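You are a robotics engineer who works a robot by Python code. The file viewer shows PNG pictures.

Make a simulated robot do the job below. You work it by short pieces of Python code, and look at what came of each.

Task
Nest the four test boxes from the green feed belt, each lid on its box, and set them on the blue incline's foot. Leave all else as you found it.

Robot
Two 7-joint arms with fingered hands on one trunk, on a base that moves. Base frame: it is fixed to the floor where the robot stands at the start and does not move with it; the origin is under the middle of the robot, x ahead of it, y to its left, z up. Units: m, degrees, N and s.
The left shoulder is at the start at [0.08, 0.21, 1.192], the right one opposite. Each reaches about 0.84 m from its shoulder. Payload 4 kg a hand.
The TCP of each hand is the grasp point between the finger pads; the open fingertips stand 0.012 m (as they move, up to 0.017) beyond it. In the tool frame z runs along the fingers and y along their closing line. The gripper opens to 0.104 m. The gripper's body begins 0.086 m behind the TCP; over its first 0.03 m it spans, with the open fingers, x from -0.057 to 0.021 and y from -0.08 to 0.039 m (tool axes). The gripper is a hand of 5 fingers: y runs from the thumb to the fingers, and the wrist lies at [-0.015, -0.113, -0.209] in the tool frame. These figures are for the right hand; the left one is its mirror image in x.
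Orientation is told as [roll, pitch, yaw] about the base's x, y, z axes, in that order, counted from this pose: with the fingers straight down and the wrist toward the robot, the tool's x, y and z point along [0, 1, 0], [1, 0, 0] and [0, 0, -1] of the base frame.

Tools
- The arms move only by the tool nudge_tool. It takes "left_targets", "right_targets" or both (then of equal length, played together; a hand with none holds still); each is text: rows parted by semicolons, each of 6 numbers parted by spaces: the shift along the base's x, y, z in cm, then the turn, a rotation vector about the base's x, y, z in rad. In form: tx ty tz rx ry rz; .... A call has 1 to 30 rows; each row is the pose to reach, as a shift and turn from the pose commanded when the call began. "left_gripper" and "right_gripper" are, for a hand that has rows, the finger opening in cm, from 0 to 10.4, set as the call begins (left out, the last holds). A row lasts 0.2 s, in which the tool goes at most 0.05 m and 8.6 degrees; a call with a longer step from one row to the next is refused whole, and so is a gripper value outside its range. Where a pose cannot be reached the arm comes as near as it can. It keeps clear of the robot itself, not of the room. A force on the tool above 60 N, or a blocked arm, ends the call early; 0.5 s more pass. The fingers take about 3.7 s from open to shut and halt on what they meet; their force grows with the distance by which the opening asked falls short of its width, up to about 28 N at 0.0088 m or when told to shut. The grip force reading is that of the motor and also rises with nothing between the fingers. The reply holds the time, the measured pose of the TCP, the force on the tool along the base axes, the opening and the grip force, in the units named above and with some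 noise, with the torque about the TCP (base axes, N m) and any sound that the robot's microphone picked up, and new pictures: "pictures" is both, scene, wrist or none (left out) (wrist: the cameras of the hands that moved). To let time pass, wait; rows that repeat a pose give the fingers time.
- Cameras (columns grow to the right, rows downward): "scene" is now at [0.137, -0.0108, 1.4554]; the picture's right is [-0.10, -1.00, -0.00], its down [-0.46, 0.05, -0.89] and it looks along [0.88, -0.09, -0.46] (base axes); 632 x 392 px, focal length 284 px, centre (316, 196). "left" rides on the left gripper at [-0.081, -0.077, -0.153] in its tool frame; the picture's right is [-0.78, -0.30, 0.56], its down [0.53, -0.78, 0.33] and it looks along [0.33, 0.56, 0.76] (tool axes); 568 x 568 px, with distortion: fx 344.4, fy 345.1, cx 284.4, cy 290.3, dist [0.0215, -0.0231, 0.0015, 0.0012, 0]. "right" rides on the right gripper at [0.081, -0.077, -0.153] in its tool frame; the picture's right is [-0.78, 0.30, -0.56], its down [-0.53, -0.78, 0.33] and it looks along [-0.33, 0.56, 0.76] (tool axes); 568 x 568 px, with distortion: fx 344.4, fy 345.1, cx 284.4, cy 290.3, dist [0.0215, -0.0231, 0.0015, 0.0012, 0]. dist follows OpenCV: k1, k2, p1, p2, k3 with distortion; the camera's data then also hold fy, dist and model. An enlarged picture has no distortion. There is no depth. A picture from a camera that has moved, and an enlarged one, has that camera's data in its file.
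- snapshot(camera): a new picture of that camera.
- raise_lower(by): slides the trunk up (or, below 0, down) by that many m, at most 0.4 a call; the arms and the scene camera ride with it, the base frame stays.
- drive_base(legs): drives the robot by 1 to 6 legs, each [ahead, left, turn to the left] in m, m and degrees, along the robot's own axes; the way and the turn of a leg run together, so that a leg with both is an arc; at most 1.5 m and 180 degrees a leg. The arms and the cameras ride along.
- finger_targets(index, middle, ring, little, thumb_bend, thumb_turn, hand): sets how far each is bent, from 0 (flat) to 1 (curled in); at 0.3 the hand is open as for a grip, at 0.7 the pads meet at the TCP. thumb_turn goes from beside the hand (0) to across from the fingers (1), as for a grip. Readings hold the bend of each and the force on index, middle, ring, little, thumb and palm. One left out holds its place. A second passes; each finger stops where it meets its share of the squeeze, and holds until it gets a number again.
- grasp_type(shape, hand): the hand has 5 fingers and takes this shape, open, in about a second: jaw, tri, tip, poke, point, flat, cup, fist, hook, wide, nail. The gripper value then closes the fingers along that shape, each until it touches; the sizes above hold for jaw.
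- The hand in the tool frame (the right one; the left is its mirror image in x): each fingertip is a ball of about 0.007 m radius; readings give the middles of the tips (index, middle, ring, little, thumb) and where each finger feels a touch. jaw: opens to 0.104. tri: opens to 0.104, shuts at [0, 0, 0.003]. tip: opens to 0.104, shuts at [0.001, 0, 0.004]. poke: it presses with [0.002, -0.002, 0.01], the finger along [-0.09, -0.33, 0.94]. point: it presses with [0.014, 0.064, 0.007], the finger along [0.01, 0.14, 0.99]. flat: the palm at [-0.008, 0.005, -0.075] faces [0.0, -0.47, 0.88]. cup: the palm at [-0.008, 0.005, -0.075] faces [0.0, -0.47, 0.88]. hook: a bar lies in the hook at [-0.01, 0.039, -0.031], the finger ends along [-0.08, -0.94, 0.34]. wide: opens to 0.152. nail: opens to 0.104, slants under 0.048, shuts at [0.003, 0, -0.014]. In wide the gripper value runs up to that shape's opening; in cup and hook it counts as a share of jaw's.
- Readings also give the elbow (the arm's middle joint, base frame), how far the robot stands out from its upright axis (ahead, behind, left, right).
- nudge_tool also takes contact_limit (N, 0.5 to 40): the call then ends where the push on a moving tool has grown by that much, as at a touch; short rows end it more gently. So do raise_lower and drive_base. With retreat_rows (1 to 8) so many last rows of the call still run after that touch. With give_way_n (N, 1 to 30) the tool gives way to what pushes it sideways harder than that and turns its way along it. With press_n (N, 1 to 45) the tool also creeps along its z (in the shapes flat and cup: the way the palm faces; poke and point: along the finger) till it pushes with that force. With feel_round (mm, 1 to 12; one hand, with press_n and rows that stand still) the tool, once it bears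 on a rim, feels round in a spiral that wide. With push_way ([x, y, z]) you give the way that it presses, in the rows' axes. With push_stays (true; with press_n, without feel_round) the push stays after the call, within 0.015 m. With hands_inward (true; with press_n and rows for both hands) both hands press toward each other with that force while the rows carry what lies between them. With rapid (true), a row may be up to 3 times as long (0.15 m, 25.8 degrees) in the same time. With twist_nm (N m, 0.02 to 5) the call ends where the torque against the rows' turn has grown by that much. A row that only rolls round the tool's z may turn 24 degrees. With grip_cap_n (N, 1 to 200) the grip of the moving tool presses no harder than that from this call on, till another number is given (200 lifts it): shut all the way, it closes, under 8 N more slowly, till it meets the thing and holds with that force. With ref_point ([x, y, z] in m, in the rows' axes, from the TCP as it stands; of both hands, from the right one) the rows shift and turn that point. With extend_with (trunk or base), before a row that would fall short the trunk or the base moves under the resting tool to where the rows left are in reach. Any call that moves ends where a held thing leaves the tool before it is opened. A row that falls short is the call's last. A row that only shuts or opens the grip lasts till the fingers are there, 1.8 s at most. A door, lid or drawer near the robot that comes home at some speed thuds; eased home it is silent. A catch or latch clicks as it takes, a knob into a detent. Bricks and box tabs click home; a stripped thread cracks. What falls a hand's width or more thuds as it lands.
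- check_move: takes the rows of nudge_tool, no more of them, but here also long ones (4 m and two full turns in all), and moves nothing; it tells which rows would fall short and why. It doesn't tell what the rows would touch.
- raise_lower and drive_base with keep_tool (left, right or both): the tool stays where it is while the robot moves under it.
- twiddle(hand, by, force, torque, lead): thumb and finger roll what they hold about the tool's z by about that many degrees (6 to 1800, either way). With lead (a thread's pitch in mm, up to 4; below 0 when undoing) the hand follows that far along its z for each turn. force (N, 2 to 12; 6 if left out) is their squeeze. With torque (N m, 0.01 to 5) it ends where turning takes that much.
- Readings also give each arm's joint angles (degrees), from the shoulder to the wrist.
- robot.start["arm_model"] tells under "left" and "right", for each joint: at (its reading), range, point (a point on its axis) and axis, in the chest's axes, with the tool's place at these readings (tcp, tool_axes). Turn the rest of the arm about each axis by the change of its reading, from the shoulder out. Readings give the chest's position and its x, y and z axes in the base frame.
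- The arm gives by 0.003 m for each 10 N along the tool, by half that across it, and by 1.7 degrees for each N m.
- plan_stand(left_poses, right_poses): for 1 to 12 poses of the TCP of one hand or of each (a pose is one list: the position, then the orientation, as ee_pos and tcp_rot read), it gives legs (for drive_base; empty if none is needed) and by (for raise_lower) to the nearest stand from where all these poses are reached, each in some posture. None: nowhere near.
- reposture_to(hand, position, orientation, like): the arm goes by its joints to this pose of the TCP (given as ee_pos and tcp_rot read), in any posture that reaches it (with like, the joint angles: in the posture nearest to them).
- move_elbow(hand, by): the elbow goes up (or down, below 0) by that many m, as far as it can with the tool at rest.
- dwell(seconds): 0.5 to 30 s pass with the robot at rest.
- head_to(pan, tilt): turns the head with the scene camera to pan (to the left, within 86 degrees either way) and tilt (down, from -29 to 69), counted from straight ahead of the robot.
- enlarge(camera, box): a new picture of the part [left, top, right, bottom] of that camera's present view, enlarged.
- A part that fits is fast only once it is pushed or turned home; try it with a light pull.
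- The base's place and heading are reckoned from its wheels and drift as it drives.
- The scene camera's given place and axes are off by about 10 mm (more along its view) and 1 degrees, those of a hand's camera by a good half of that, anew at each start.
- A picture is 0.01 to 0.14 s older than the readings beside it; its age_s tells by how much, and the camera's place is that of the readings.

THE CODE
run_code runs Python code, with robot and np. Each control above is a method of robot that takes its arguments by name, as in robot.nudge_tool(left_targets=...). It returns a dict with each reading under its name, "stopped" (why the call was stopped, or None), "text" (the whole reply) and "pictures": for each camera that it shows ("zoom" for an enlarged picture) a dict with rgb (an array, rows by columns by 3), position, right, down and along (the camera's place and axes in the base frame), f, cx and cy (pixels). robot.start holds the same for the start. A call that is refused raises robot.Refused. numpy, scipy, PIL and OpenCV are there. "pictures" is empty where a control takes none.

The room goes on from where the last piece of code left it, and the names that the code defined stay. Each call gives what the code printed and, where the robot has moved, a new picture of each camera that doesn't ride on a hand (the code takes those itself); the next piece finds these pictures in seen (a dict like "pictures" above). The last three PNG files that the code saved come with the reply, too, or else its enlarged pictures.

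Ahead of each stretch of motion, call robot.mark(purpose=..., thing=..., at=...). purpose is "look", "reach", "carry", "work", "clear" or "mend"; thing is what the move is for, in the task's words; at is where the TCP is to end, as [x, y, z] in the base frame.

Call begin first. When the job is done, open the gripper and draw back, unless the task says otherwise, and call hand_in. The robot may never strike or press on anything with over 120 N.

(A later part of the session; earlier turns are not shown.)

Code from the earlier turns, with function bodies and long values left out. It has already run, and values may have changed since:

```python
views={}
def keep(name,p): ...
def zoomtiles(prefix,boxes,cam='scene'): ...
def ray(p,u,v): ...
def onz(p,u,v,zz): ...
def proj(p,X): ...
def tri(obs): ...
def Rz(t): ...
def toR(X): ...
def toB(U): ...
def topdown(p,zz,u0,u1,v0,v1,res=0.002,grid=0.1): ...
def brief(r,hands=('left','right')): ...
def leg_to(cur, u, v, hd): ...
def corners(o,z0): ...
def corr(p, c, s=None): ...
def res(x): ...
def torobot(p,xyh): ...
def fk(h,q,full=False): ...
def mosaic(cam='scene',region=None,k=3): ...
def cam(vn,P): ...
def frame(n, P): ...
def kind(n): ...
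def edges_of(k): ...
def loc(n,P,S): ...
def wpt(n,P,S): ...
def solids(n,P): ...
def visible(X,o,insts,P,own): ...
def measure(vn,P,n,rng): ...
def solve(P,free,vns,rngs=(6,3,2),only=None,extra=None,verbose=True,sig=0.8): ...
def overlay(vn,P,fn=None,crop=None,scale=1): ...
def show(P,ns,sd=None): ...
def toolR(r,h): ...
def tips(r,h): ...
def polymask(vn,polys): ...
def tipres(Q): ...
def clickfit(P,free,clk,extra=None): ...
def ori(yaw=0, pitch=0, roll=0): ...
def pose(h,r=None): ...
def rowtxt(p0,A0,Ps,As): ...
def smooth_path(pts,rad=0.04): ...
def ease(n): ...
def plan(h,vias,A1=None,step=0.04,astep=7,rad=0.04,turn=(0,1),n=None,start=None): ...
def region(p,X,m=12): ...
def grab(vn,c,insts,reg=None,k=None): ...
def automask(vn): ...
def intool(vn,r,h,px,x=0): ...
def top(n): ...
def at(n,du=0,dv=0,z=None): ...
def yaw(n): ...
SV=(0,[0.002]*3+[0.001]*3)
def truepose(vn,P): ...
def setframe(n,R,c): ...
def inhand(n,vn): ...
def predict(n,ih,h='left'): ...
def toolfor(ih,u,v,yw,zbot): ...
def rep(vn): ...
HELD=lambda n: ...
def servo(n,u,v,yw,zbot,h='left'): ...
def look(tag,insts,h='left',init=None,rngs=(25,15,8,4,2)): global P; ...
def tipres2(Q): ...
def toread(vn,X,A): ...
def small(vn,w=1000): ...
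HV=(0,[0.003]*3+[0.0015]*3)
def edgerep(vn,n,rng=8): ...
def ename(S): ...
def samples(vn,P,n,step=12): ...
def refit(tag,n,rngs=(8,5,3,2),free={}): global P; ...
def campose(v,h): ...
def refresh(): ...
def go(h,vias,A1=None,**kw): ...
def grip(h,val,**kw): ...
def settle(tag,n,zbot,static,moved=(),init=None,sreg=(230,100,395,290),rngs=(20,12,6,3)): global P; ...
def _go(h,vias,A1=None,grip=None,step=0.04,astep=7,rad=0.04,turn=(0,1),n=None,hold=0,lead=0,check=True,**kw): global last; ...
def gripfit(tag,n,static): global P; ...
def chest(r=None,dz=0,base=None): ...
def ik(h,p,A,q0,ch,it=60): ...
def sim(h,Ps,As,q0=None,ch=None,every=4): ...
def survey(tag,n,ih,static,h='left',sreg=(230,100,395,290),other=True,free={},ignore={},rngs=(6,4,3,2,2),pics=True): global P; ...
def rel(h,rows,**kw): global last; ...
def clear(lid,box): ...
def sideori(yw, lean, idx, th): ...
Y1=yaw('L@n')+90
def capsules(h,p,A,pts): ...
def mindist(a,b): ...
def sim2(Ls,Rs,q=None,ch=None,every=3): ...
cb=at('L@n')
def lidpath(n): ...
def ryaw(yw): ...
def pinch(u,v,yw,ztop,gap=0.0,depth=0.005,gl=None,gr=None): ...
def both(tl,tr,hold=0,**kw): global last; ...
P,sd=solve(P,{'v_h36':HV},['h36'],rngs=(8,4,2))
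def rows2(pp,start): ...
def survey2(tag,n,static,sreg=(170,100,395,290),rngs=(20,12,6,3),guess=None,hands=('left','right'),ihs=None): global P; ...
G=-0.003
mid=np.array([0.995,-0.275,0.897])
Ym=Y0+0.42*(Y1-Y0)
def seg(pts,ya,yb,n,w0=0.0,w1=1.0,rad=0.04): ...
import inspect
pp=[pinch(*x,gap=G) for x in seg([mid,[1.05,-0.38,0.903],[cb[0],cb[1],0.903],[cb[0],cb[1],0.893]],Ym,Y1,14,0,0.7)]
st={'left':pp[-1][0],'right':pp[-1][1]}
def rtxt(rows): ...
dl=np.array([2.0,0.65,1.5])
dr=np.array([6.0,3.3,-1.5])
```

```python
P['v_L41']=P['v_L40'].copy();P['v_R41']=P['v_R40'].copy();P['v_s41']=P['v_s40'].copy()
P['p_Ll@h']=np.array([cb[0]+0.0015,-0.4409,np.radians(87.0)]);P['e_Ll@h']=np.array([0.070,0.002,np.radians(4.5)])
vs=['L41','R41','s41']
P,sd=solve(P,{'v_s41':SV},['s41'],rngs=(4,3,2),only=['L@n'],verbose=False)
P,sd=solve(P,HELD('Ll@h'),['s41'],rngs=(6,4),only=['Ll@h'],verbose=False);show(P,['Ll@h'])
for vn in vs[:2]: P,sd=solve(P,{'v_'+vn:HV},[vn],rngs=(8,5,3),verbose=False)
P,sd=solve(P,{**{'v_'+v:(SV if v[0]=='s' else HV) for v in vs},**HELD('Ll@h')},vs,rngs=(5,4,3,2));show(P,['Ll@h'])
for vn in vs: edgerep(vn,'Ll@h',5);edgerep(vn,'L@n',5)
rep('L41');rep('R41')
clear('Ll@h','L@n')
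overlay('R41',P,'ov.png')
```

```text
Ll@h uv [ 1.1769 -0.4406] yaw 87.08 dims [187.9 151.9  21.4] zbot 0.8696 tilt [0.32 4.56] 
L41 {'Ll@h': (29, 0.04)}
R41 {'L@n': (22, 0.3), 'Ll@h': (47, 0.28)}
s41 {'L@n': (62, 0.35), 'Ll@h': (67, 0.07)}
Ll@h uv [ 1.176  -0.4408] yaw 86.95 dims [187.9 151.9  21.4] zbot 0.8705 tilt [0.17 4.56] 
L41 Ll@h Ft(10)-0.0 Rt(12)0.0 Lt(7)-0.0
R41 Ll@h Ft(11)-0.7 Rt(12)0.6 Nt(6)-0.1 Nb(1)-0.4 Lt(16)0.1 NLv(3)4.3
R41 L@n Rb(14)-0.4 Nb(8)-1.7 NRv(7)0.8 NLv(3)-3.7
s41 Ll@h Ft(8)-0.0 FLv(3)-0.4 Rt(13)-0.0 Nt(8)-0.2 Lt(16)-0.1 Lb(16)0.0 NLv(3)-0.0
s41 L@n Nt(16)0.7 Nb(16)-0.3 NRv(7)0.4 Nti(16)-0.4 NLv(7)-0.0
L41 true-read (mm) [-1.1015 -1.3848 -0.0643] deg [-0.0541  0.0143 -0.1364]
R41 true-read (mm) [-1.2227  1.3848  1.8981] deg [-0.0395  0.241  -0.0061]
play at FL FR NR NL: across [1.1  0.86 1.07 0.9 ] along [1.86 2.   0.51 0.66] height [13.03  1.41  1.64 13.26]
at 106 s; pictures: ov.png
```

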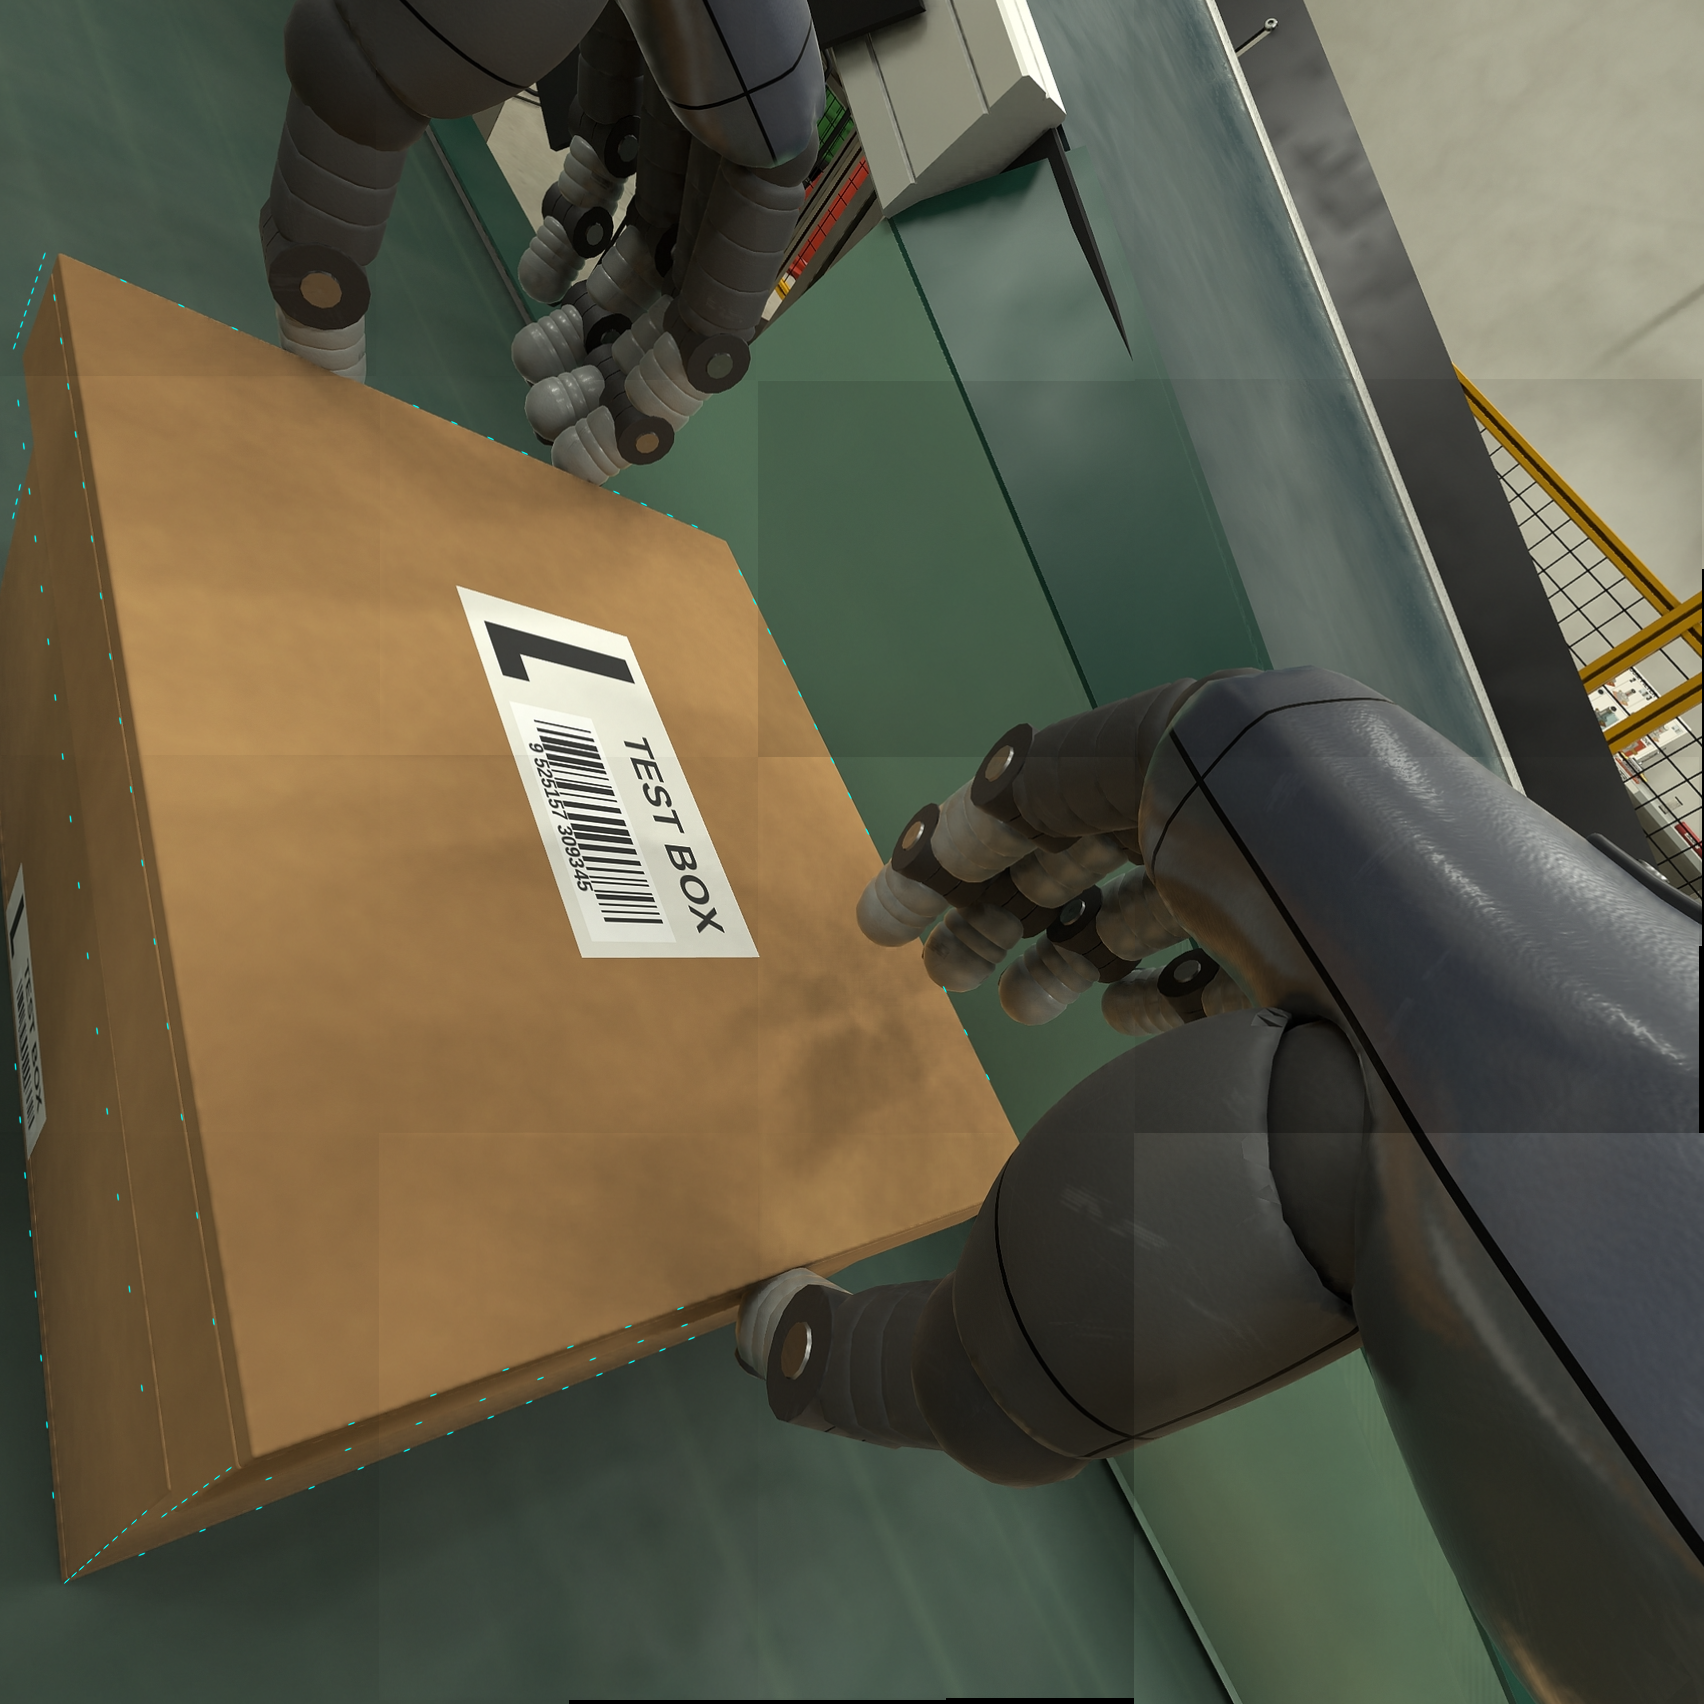

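```python
print(HV,SV,HELD('Ll@h'))
for vn in ['R40','R41']:
    print(vn,P['v_'+vn], {k:(np.round(v,4) if k!='rgb' else None) for k,v in views[vn].items() if k in('position','along','right','f','cx','cy')}, list(views[vn].keys()))
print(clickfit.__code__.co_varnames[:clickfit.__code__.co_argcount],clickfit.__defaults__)
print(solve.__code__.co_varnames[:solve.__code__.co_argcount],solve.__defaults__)
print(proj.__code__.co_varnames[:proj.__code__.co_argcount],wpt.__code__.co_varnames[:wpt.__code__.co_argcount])
P['p_Ll@h']=np.array([cb[0]+0.0025,-0.4409,np.radians(87.0)]);P['e_Ll@h']=np.array([0.069,0.002,np.radians(4.5)])
T=survey2('42','Ll@h',['L@n'],sreg=(280,100,420,220))
clear('Ll@h','L@n')
for vn in ['R42','s42']: edgerep(vn,'L@n',5)
```

```text
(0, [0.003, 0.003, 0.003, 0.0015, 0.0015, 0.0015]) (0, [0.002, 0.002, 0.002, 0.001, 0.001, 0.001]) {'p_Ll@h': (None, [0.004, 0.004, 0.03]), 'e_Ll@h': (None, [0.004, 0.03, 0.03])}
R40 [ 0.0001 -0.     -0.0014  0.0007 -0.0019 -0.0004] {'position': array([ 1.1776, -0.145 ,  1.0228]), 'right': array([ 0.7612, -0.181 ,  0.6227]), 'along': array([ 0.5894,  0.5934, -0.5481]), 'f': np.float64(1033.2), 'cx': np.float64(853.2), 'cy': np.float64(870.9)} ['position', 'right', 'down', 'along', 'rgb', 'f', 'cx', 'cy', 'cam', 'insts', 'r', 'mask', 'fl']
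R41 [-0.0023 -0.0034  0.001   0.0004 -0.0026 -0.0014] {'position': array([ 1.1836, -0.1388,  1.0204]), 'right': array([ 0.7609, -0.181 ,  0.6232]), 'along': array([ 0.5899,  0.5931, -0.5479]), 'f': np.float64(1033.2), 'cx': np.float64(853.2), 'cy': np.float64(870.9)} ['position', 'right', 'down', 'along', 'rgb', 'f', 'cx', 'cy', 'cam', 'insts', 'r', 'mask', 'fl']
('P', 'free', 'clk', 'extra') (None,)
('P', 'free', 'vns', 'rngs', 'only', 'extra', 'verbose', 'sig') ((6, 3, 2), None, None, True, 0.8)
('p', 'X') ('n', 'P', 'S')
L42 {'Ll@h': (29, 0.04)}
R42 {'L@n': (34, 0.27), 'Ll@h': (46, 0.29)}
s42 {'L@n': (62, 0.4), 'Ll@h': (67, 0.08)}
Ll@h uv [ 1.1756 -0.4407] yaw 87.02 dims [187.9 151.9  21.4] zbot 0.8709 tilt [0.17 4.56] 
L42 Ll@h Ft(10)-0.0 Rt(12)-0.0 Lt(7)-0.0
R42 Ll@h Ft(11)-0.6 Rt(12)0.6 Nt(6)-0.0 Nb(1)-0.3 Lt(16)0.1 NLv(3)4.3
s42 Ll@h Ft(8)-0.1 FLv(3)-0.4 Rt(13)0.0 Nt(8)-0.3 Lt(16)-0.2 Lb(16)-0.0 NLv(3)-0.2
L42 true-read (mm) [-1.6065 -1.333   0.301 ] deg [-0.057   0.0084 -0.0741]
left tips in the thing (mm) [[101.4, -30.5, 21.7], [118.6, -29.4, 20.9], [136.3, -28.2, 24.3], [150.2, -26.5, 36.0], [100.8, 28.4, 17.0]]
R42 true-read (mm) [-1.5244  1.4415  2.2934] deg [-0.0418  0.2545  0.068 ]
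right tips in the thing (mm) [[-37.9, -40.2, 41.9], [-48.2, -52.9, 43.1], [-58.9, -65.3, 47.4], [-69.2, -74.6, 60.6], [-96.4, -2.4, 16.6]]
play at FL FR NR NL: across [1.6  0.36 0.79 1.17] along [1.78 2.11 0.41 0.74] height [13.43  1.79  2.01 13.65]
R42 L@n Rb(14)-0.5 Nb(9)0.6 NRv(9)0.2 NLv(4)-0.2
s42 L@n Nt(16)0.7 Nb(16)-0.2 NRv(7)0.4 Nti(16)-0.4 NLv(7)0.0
at 106 s; pictures: x.png, hands.png, ov_s42.png
```

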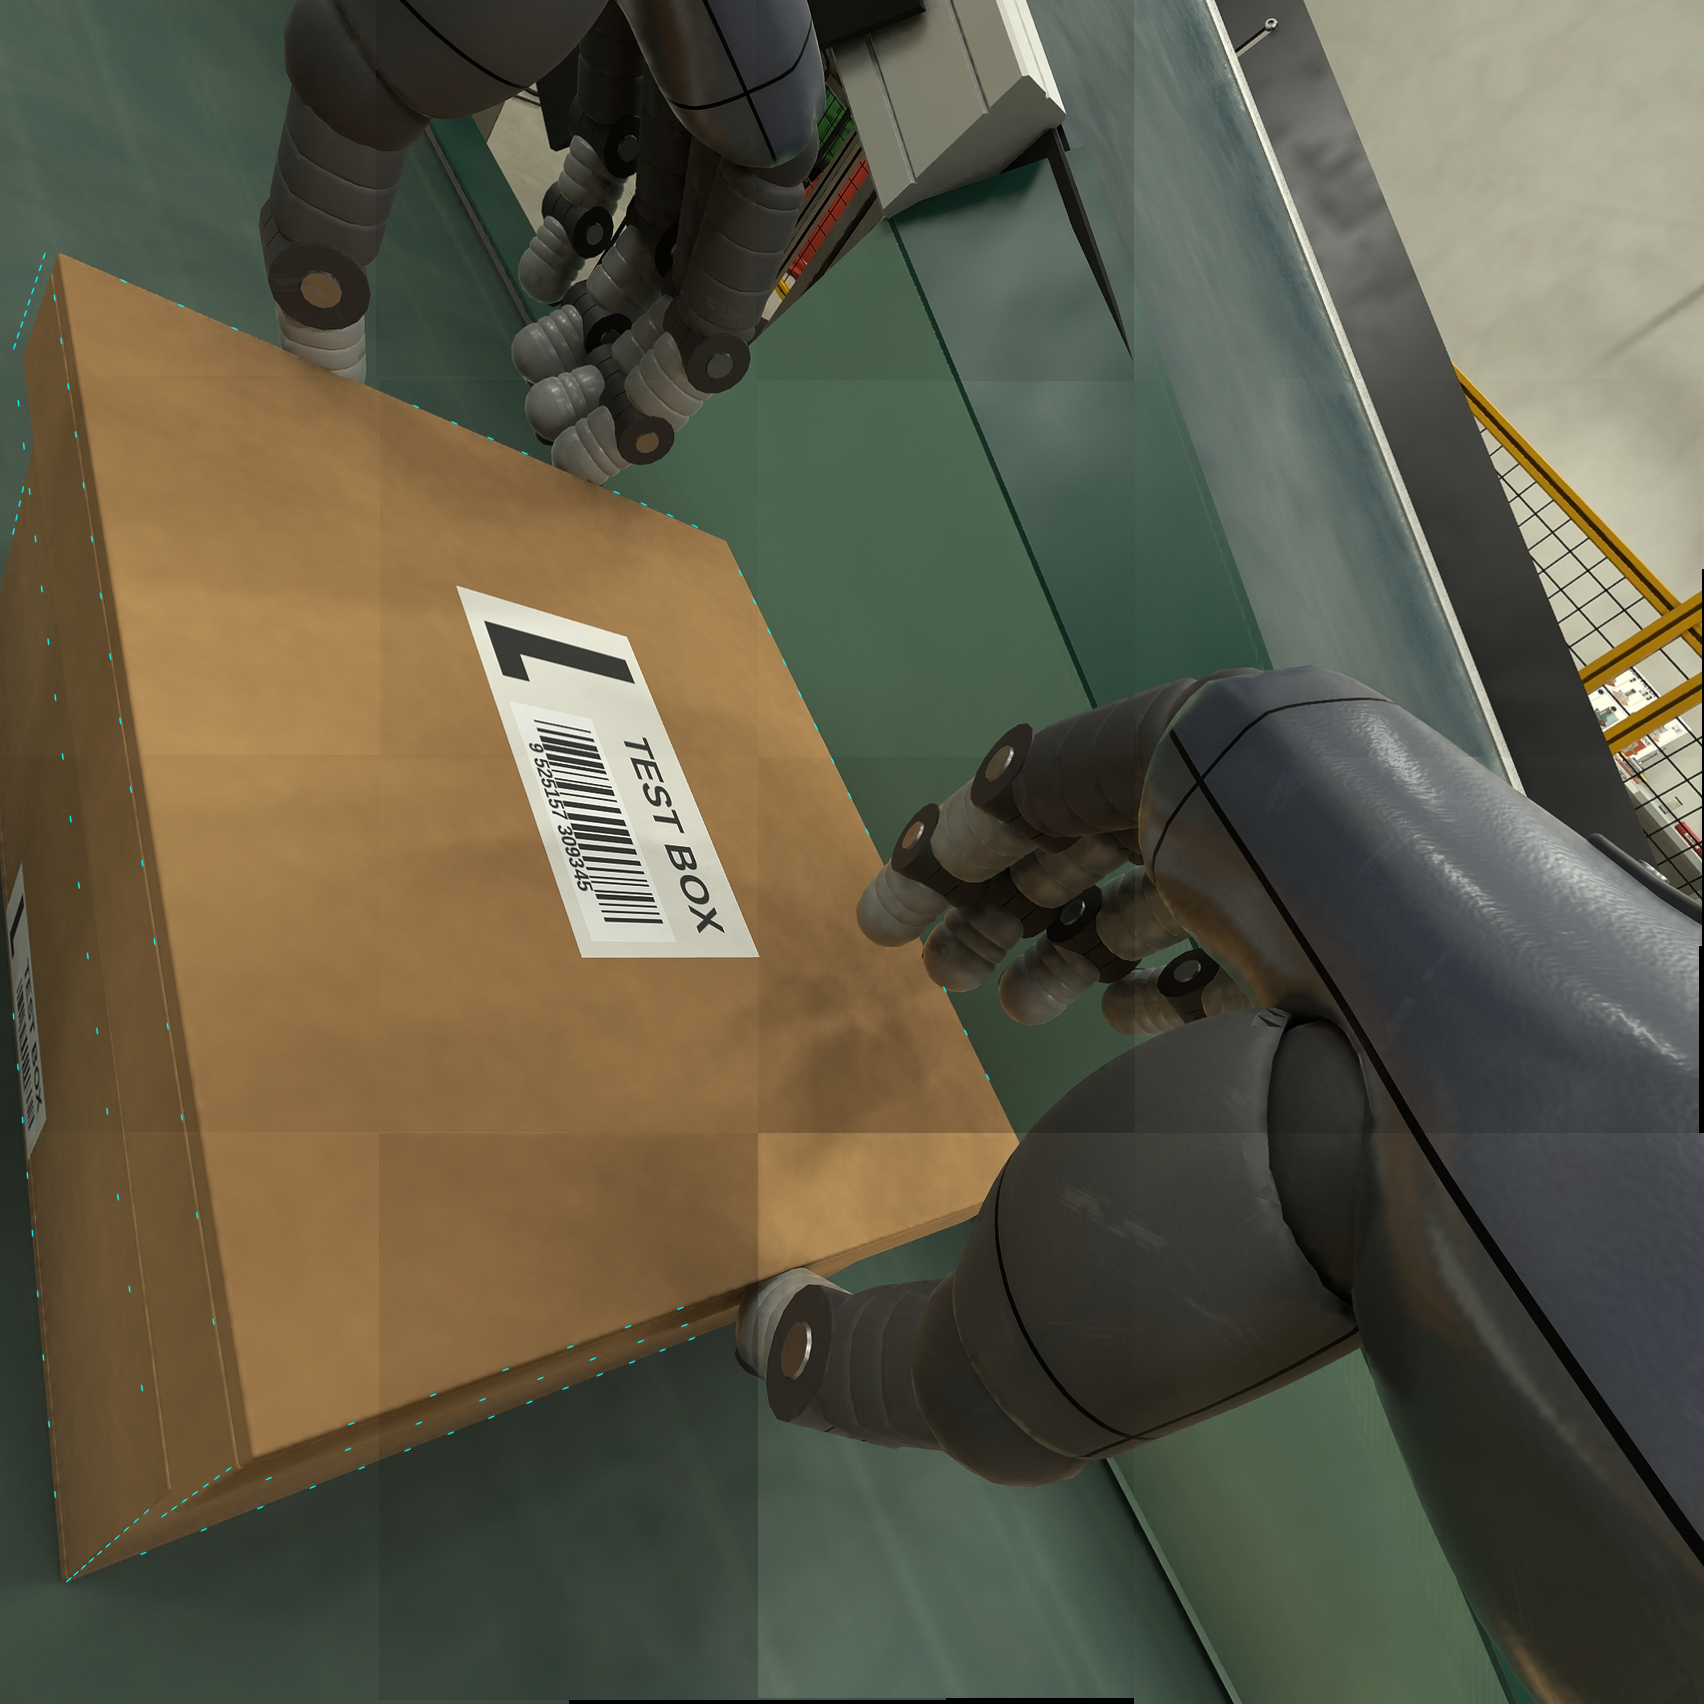

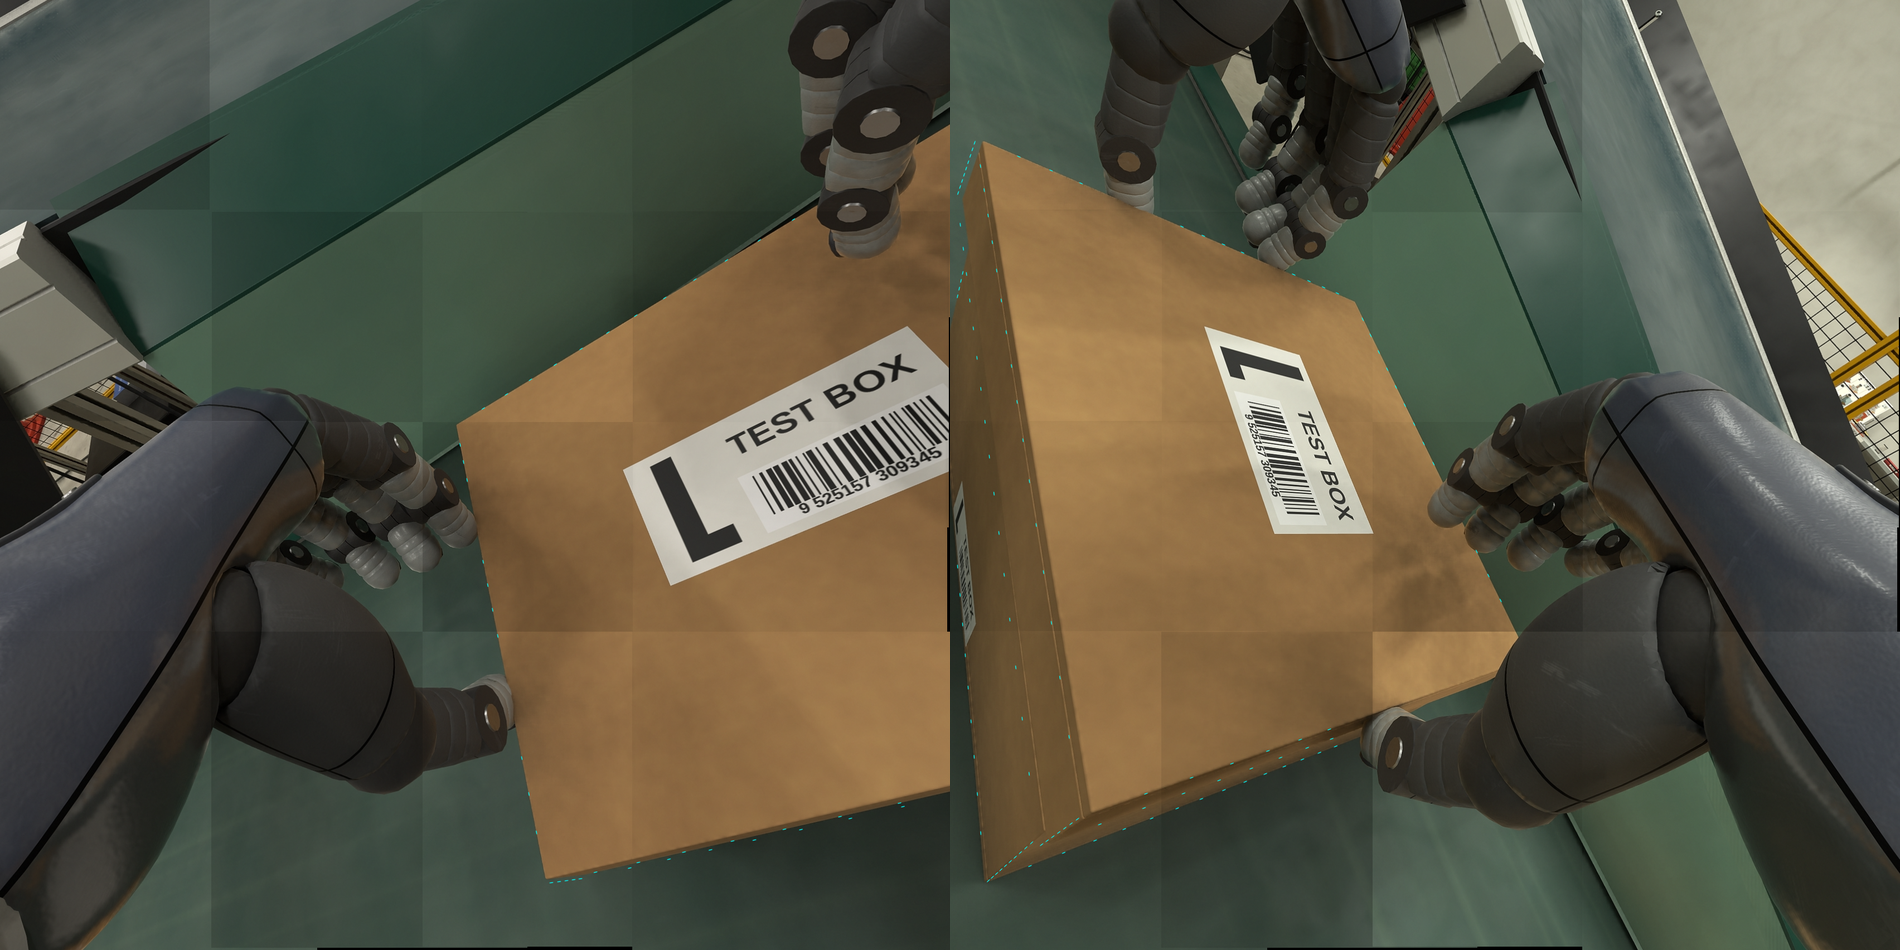

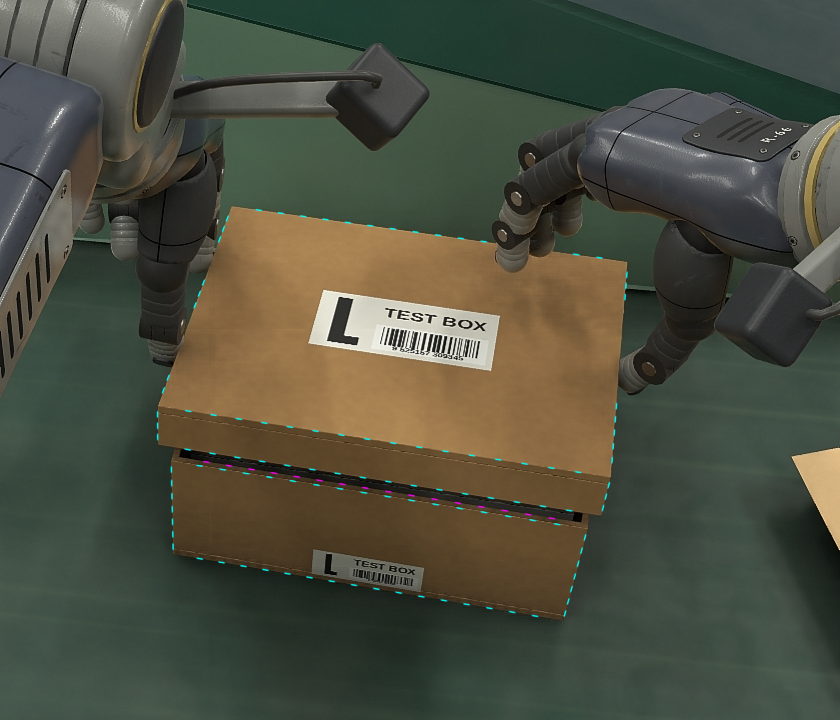

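```python
from scipy.optimize import least_squares
def cornerfit(P,n,clk,vs):
    keys=['p_'+n,'e_'+n]+['v_'+v for v in vs]
    def unpack(x):
        Q=dict(P);i=0
        for k in keys: m=len(P[k]);Q[k]=x[i:i+m].copy();i+=m
        return Q
    def res(x):
        Q=unpack(x);r=[]
        for vn,inst,S,px in clk: r+=list((np.ravel(proj(cam(vn,Q),wpt(inst,Q,[S])))[:2]-px)/1.5)
        for v in vs: r+=list(Q['v_'+v]/np.array((SV if v[0]=='s' else HV)[1]))
        return np.array(r)
    s=least_squares(res,np.concatenate([P[k] for k in keys]),x_scale=1e-3);print(np.round(s.fun[:2*len(clk)]*1.5,1));return unpack(s.x)
k=1704/950
clk=[('R42','Ll@h',(1,1,1,0),(60,254)),('R42','Ll@h',(1,-1,1,0),(726,541)),('R42','Ll@h',(-1,1,1,0),(255,1456)),('R42','Ll@h',(1,1,0,0),(23,356)),
('R42','L@n',(-1,-1,0,0),(66,1581)),
('L42','Ll@h',(1,-1,1,0),(457.5*k,425*k)),('L42','Ll@h',(1,1,1,0),(546*k,878*k)),
('s42','Ll@h',(1,-1,1,0),(232,207)),('s42','Ll@h',(-1,-1,1,0),(627,262)),('s42','Ll@h',(1,1,1,0),(158,406)),('s42','Ll@h',(-1,1,1,0),(610,477)),
('s42','L@n',(-1,1,0,0),(173,553)),('s42','L@n',(-1,-1,0,0),(564,618))]
P=cornerfit(P,'Ll@h',clk,['L42','R42','s42']);show(P,['Ll@h']);clear('Ll@h','L@n')
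vs=['L42','R42','s42']
P,sd=solve(P,{**{'v_'+v:(SV if v[0]=='s' else HV) for v in vs},**HELD('Ll@h')},vs,rngs=(3,3,2));show(P,['Ll@h'])
for vn in vs: edgerep(vn,'Ll@h',4);edgerep(vn,'L@n',4)
rep('L42');rep('R42');clear('Ll@h','L@n');overlay('R42',P,'ov.png')
```

```text
[-0.6 -0.9 -0.1  0.4  0.  -0.2  0.6  0.8 -0.2  0.2 -0.   0.   0.3  0.   0.  -0.5 -0.   0.4  0.1 -0.2  0.1  0.3  0.1 -0.5 -0.3  0.7]
Ll@h uv [ 1.1772 -0.4407] yaw 87.01 dims [187.9 151.9  21.4] zbot 0.8679 tilt [0.37 4.66] 
play at FL FR NR NL: across [-0.01  1.96  2.35 -0.4 ] along [1.84 2.18 0.33 0.67] height [10.92 -0.98 -1.38 10.52]
L42 {'Ll@h': (42, 0.12)}
R42 {'L@n': (37, 0.19), 'Ll@h': (75, 0.11)}
s42 {'L@n': (62, 0.27), 'Ll@h': (67, 0.07)}
Ll@h uv [ 1.1769 -0.4407] yaw 87.03 dims [187.9 151.9  21.4] zbot 0.8695 tilt [0.38 4.65] 
L42 Ll@h Ft(11)-0.0 FLv(5)0.1 Rt(12)-0.0 Lt(7)-0.0 Lb(7)0.5
R42 Ll@h Ft(12)0.0 FLv(9)-0.3 Rt(12)-0.0 Nt(6)-0.1 Nb(3)-1.5 Lt(16)0.1 Lb(11)0.0 NLv(6)0.3
R42 L@n Rb(14)0.3 Nb(9)-0.8 NRv(10)-0.1 NLv(5)0.3
s42 Ll@h Ft(8)-0.0 FLv(3)-0.0 Rt(13)0.1 Nt(8)-0.1 Lt(16)0.0 Lb(16)0.1 NLv(3)-0.1
s42 L@n Nt(15)0.7 Nb(16)-0.2 NRv(7)-0.0 Nti(16)-0.4 NLv(7)-0.1
L42 true-read (mm) [-1.0988 -1.5948 -0.1382] deg [ 0.0579 -0.0301 -0.1069]
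R42 true-read (mm) [-1.8571  1.3507  1.6364] deg [-0.0511  0.1416  0.0223]
play at FL FR NR NL: across [ 0.33  1.61  2.04 -0.1 ] along [1.89 2.26 0.25 0.63] height [12.48  0.59  0.16 12.05]
at 106 s; pictures: ov.png
```

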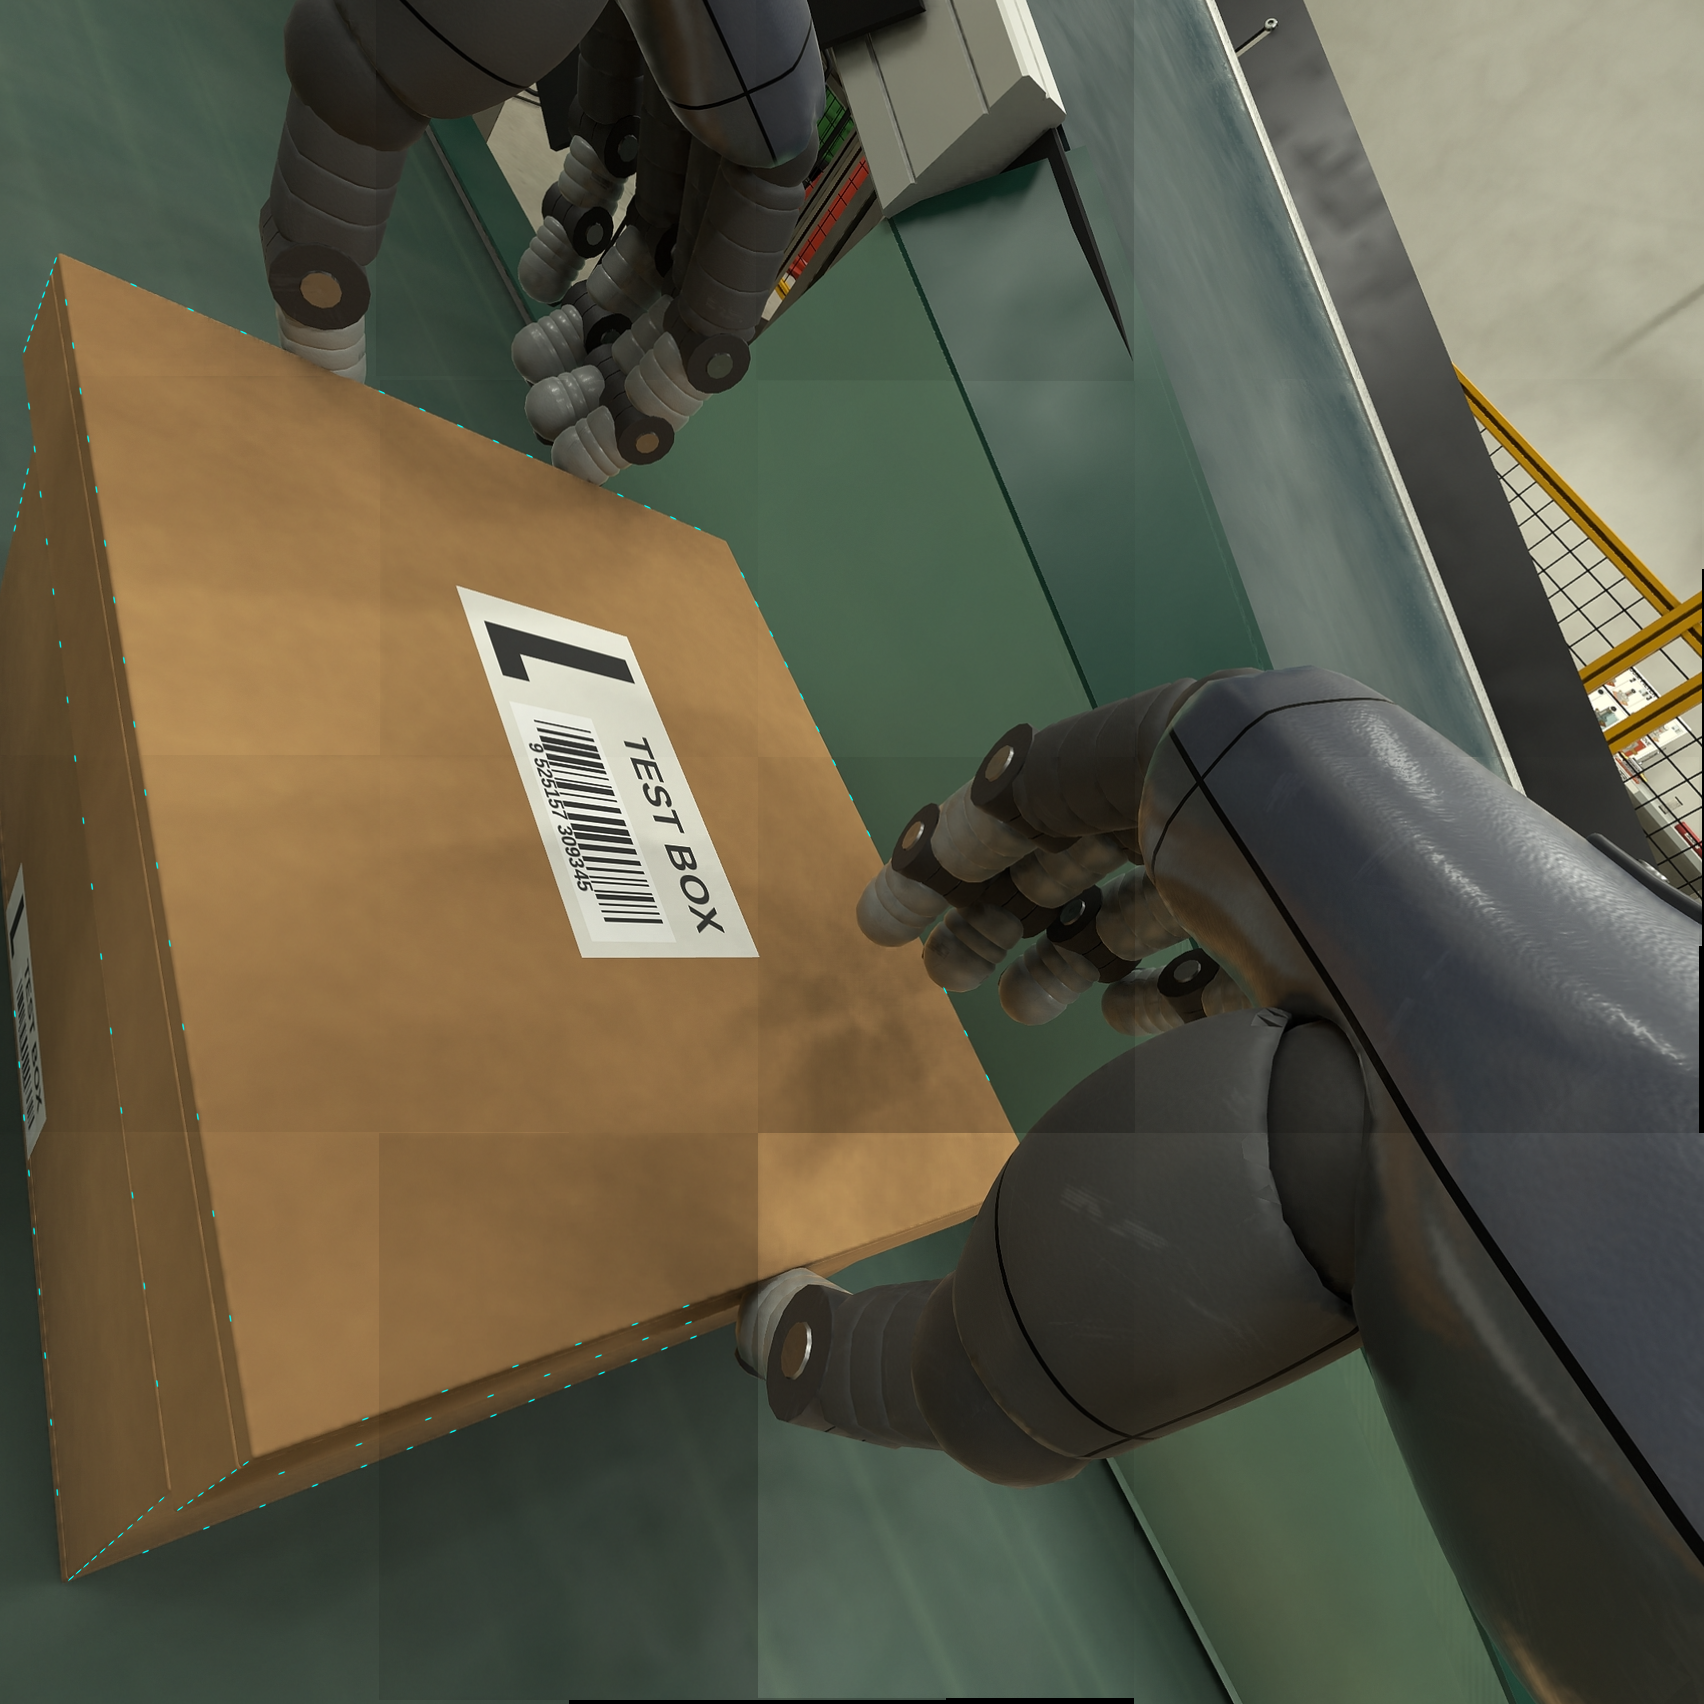

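```python
robot.mark(purpose='carry',thing='lid of test box L onto its box',at=toB([cb[0],cb[1],0.875]).tolist())
rows=[(0,-0.8,-0.5),(0,-0.8,-3),(-0.6,-0.8,-6.5),(-1.4,-0.8,-9.5),(-1.4,-0.8,-13),(-1.4,-0.8,-16.5)]
both(rtxt(rows),rtxt(rows),hold=0)
P['p_Ll@h']=P['p_Ll@h']+[-0.0014,-0.0008,0];P['e_Ll@h']=P['e_Ll@h']+[-0.0165,0,0]
T=survey2('43','Ll@h',['L@n'],sreg=(280,100,420,220),rngs=(10,6,3))
clear('Ll@h','L@n')
```

```text
t 107.5 stopped: None base [0.595, -0.2639, 21.0] chest [0.5969, -0.2618, 1.1912]
left pos [1.2273, 0.1019, 0.8791] room [ 1.1841 -0.3385  0.8791] rot [-1.0, -1.6, 23.3] F [-1.3, 4.4, 0.9] T [0.0, -0.02, -0.16] gap 0.0447 grip 0.0 ff [0.6, 0.1, 0.0, 0.0, 4.0, 0.0] elbow(room) [ 0.7741 -0.2712  1.0068] q [-6.5, 55.6, -6.2, 46.5, -3.1, -64.1, 14.9]
right pos [1.3016, -0.0582, 0.8845] room [ 1.197  -0.5145  0.8845] rot [-0.3, -18.2, 68.8] F [1.8, -4.8, 0.1] T [-0.06, -0.06, 0.11] gap 0.058 grip 0.0 ff [0.0, 0.0, 0.0, 0.0, 4.5, 0.0] elbow(room) [ 0.7909 -0.6727  1.0213] q [1.5, 58.9, -8.5, 33.4, 51.7, -55.3, -58.6]
   left_touch : [[-0.0108, 0.0279, 0.008], None, None, None, [-0.005, -0.0312, 0.0001]]
   right_touch : [None, None, None, None, [0.0025, -0.0329, 0.0045]]
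   left joints allow a turn about the tool's z of : [60.0, -50.0]
   right joints allow a turn about the tool's z of : [110.0, -20.0]
left settled [ 1.1835 -0.3378  0.8793] [[-0.006, 0.029, 0.004], [0.0112, 0.0295, 0.0043], [0.0288, 0.0303, 0.0005], [0.0425, 0.0312, -0.0116], [0.0006, -0.0302, 0.0021]]
right settled [ 1.1971 -0.5128  0.8837] [[0.0059, 0.0363, 0.0038], [-0.0105, 0.0363, 0.0036], [-0.0271, 0.037, 0.0003], [-0.0416, 0.0394, -0.012], [-0.0016, -0.0367, 0.0025]]
L43 {'Ll@h': (41, 0.05)}
R43 {'L@n': (36, 0.14), 'Ll@h': (85, 0.16)}
s43 {'L@n': (30, 0.07), 'Ll@h': (63, 0.07)}
Ll@h uv [ 1.1761 -0.4409] yaw 87.34 dims [187.9 151.9  21.4] zbot 0.8547 tilt [0.39 7.14] 
L43 Ll@h Ft(10)0.0 FLv(6)-0.3 Rt(12)0.0 Lt(7)-0.1 Lb(7)0.6
R43 Ll@h Ft(12)0.1 FLv(9)-0.2 Rt(12)-0.1 Nt(6)-0.3 Nb(6)0.7 Lt(16)0.1 Lb(14)-0.2 NLv(9)0.3
s43 Ll@h Ft(4)-0.1 FLv(3)-0.1 Rt(13)0.0 Nt(8)-0.0 Lt(16)0.1 Lb(16)-0.1 NLv(3)0.1
L43 true-read (mm) [ 0.1704 -0.182  -0.696 ] deg [ 0.0167 -0.0689 -0.0552]
left tips in the thing (mm) [[99.7, -29.5, 24.6], [116.9, -28.5, 23.9], [134.5, -27.2, 27.2], [148.5, -25.1, 38.8], [100.9, 29.7, 17.5]]
R43 true-read (mm) [-0.7872  1.1759  2.1288] deg [-0.0357 -0.0495 -0.0211]
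right tips in the thing (mm) [[-38.4, -36.3, 43.7], [-48.8, -48.8, 45.6], [-59.5, -60.9, 50.6], [-69.8, -69.5, 64.3], [-97.3, -1.1, 17.8]]
play at FL FR NR NL: across [ 1.33 -0.04  1.39 -0.1 ] along [1.25 2.41 0.1  1.25] height [  0.66 -17.54 -17.72   0.49]
at 107 s; pictures: scene, x.png, hands.png, ov_s43.png
```

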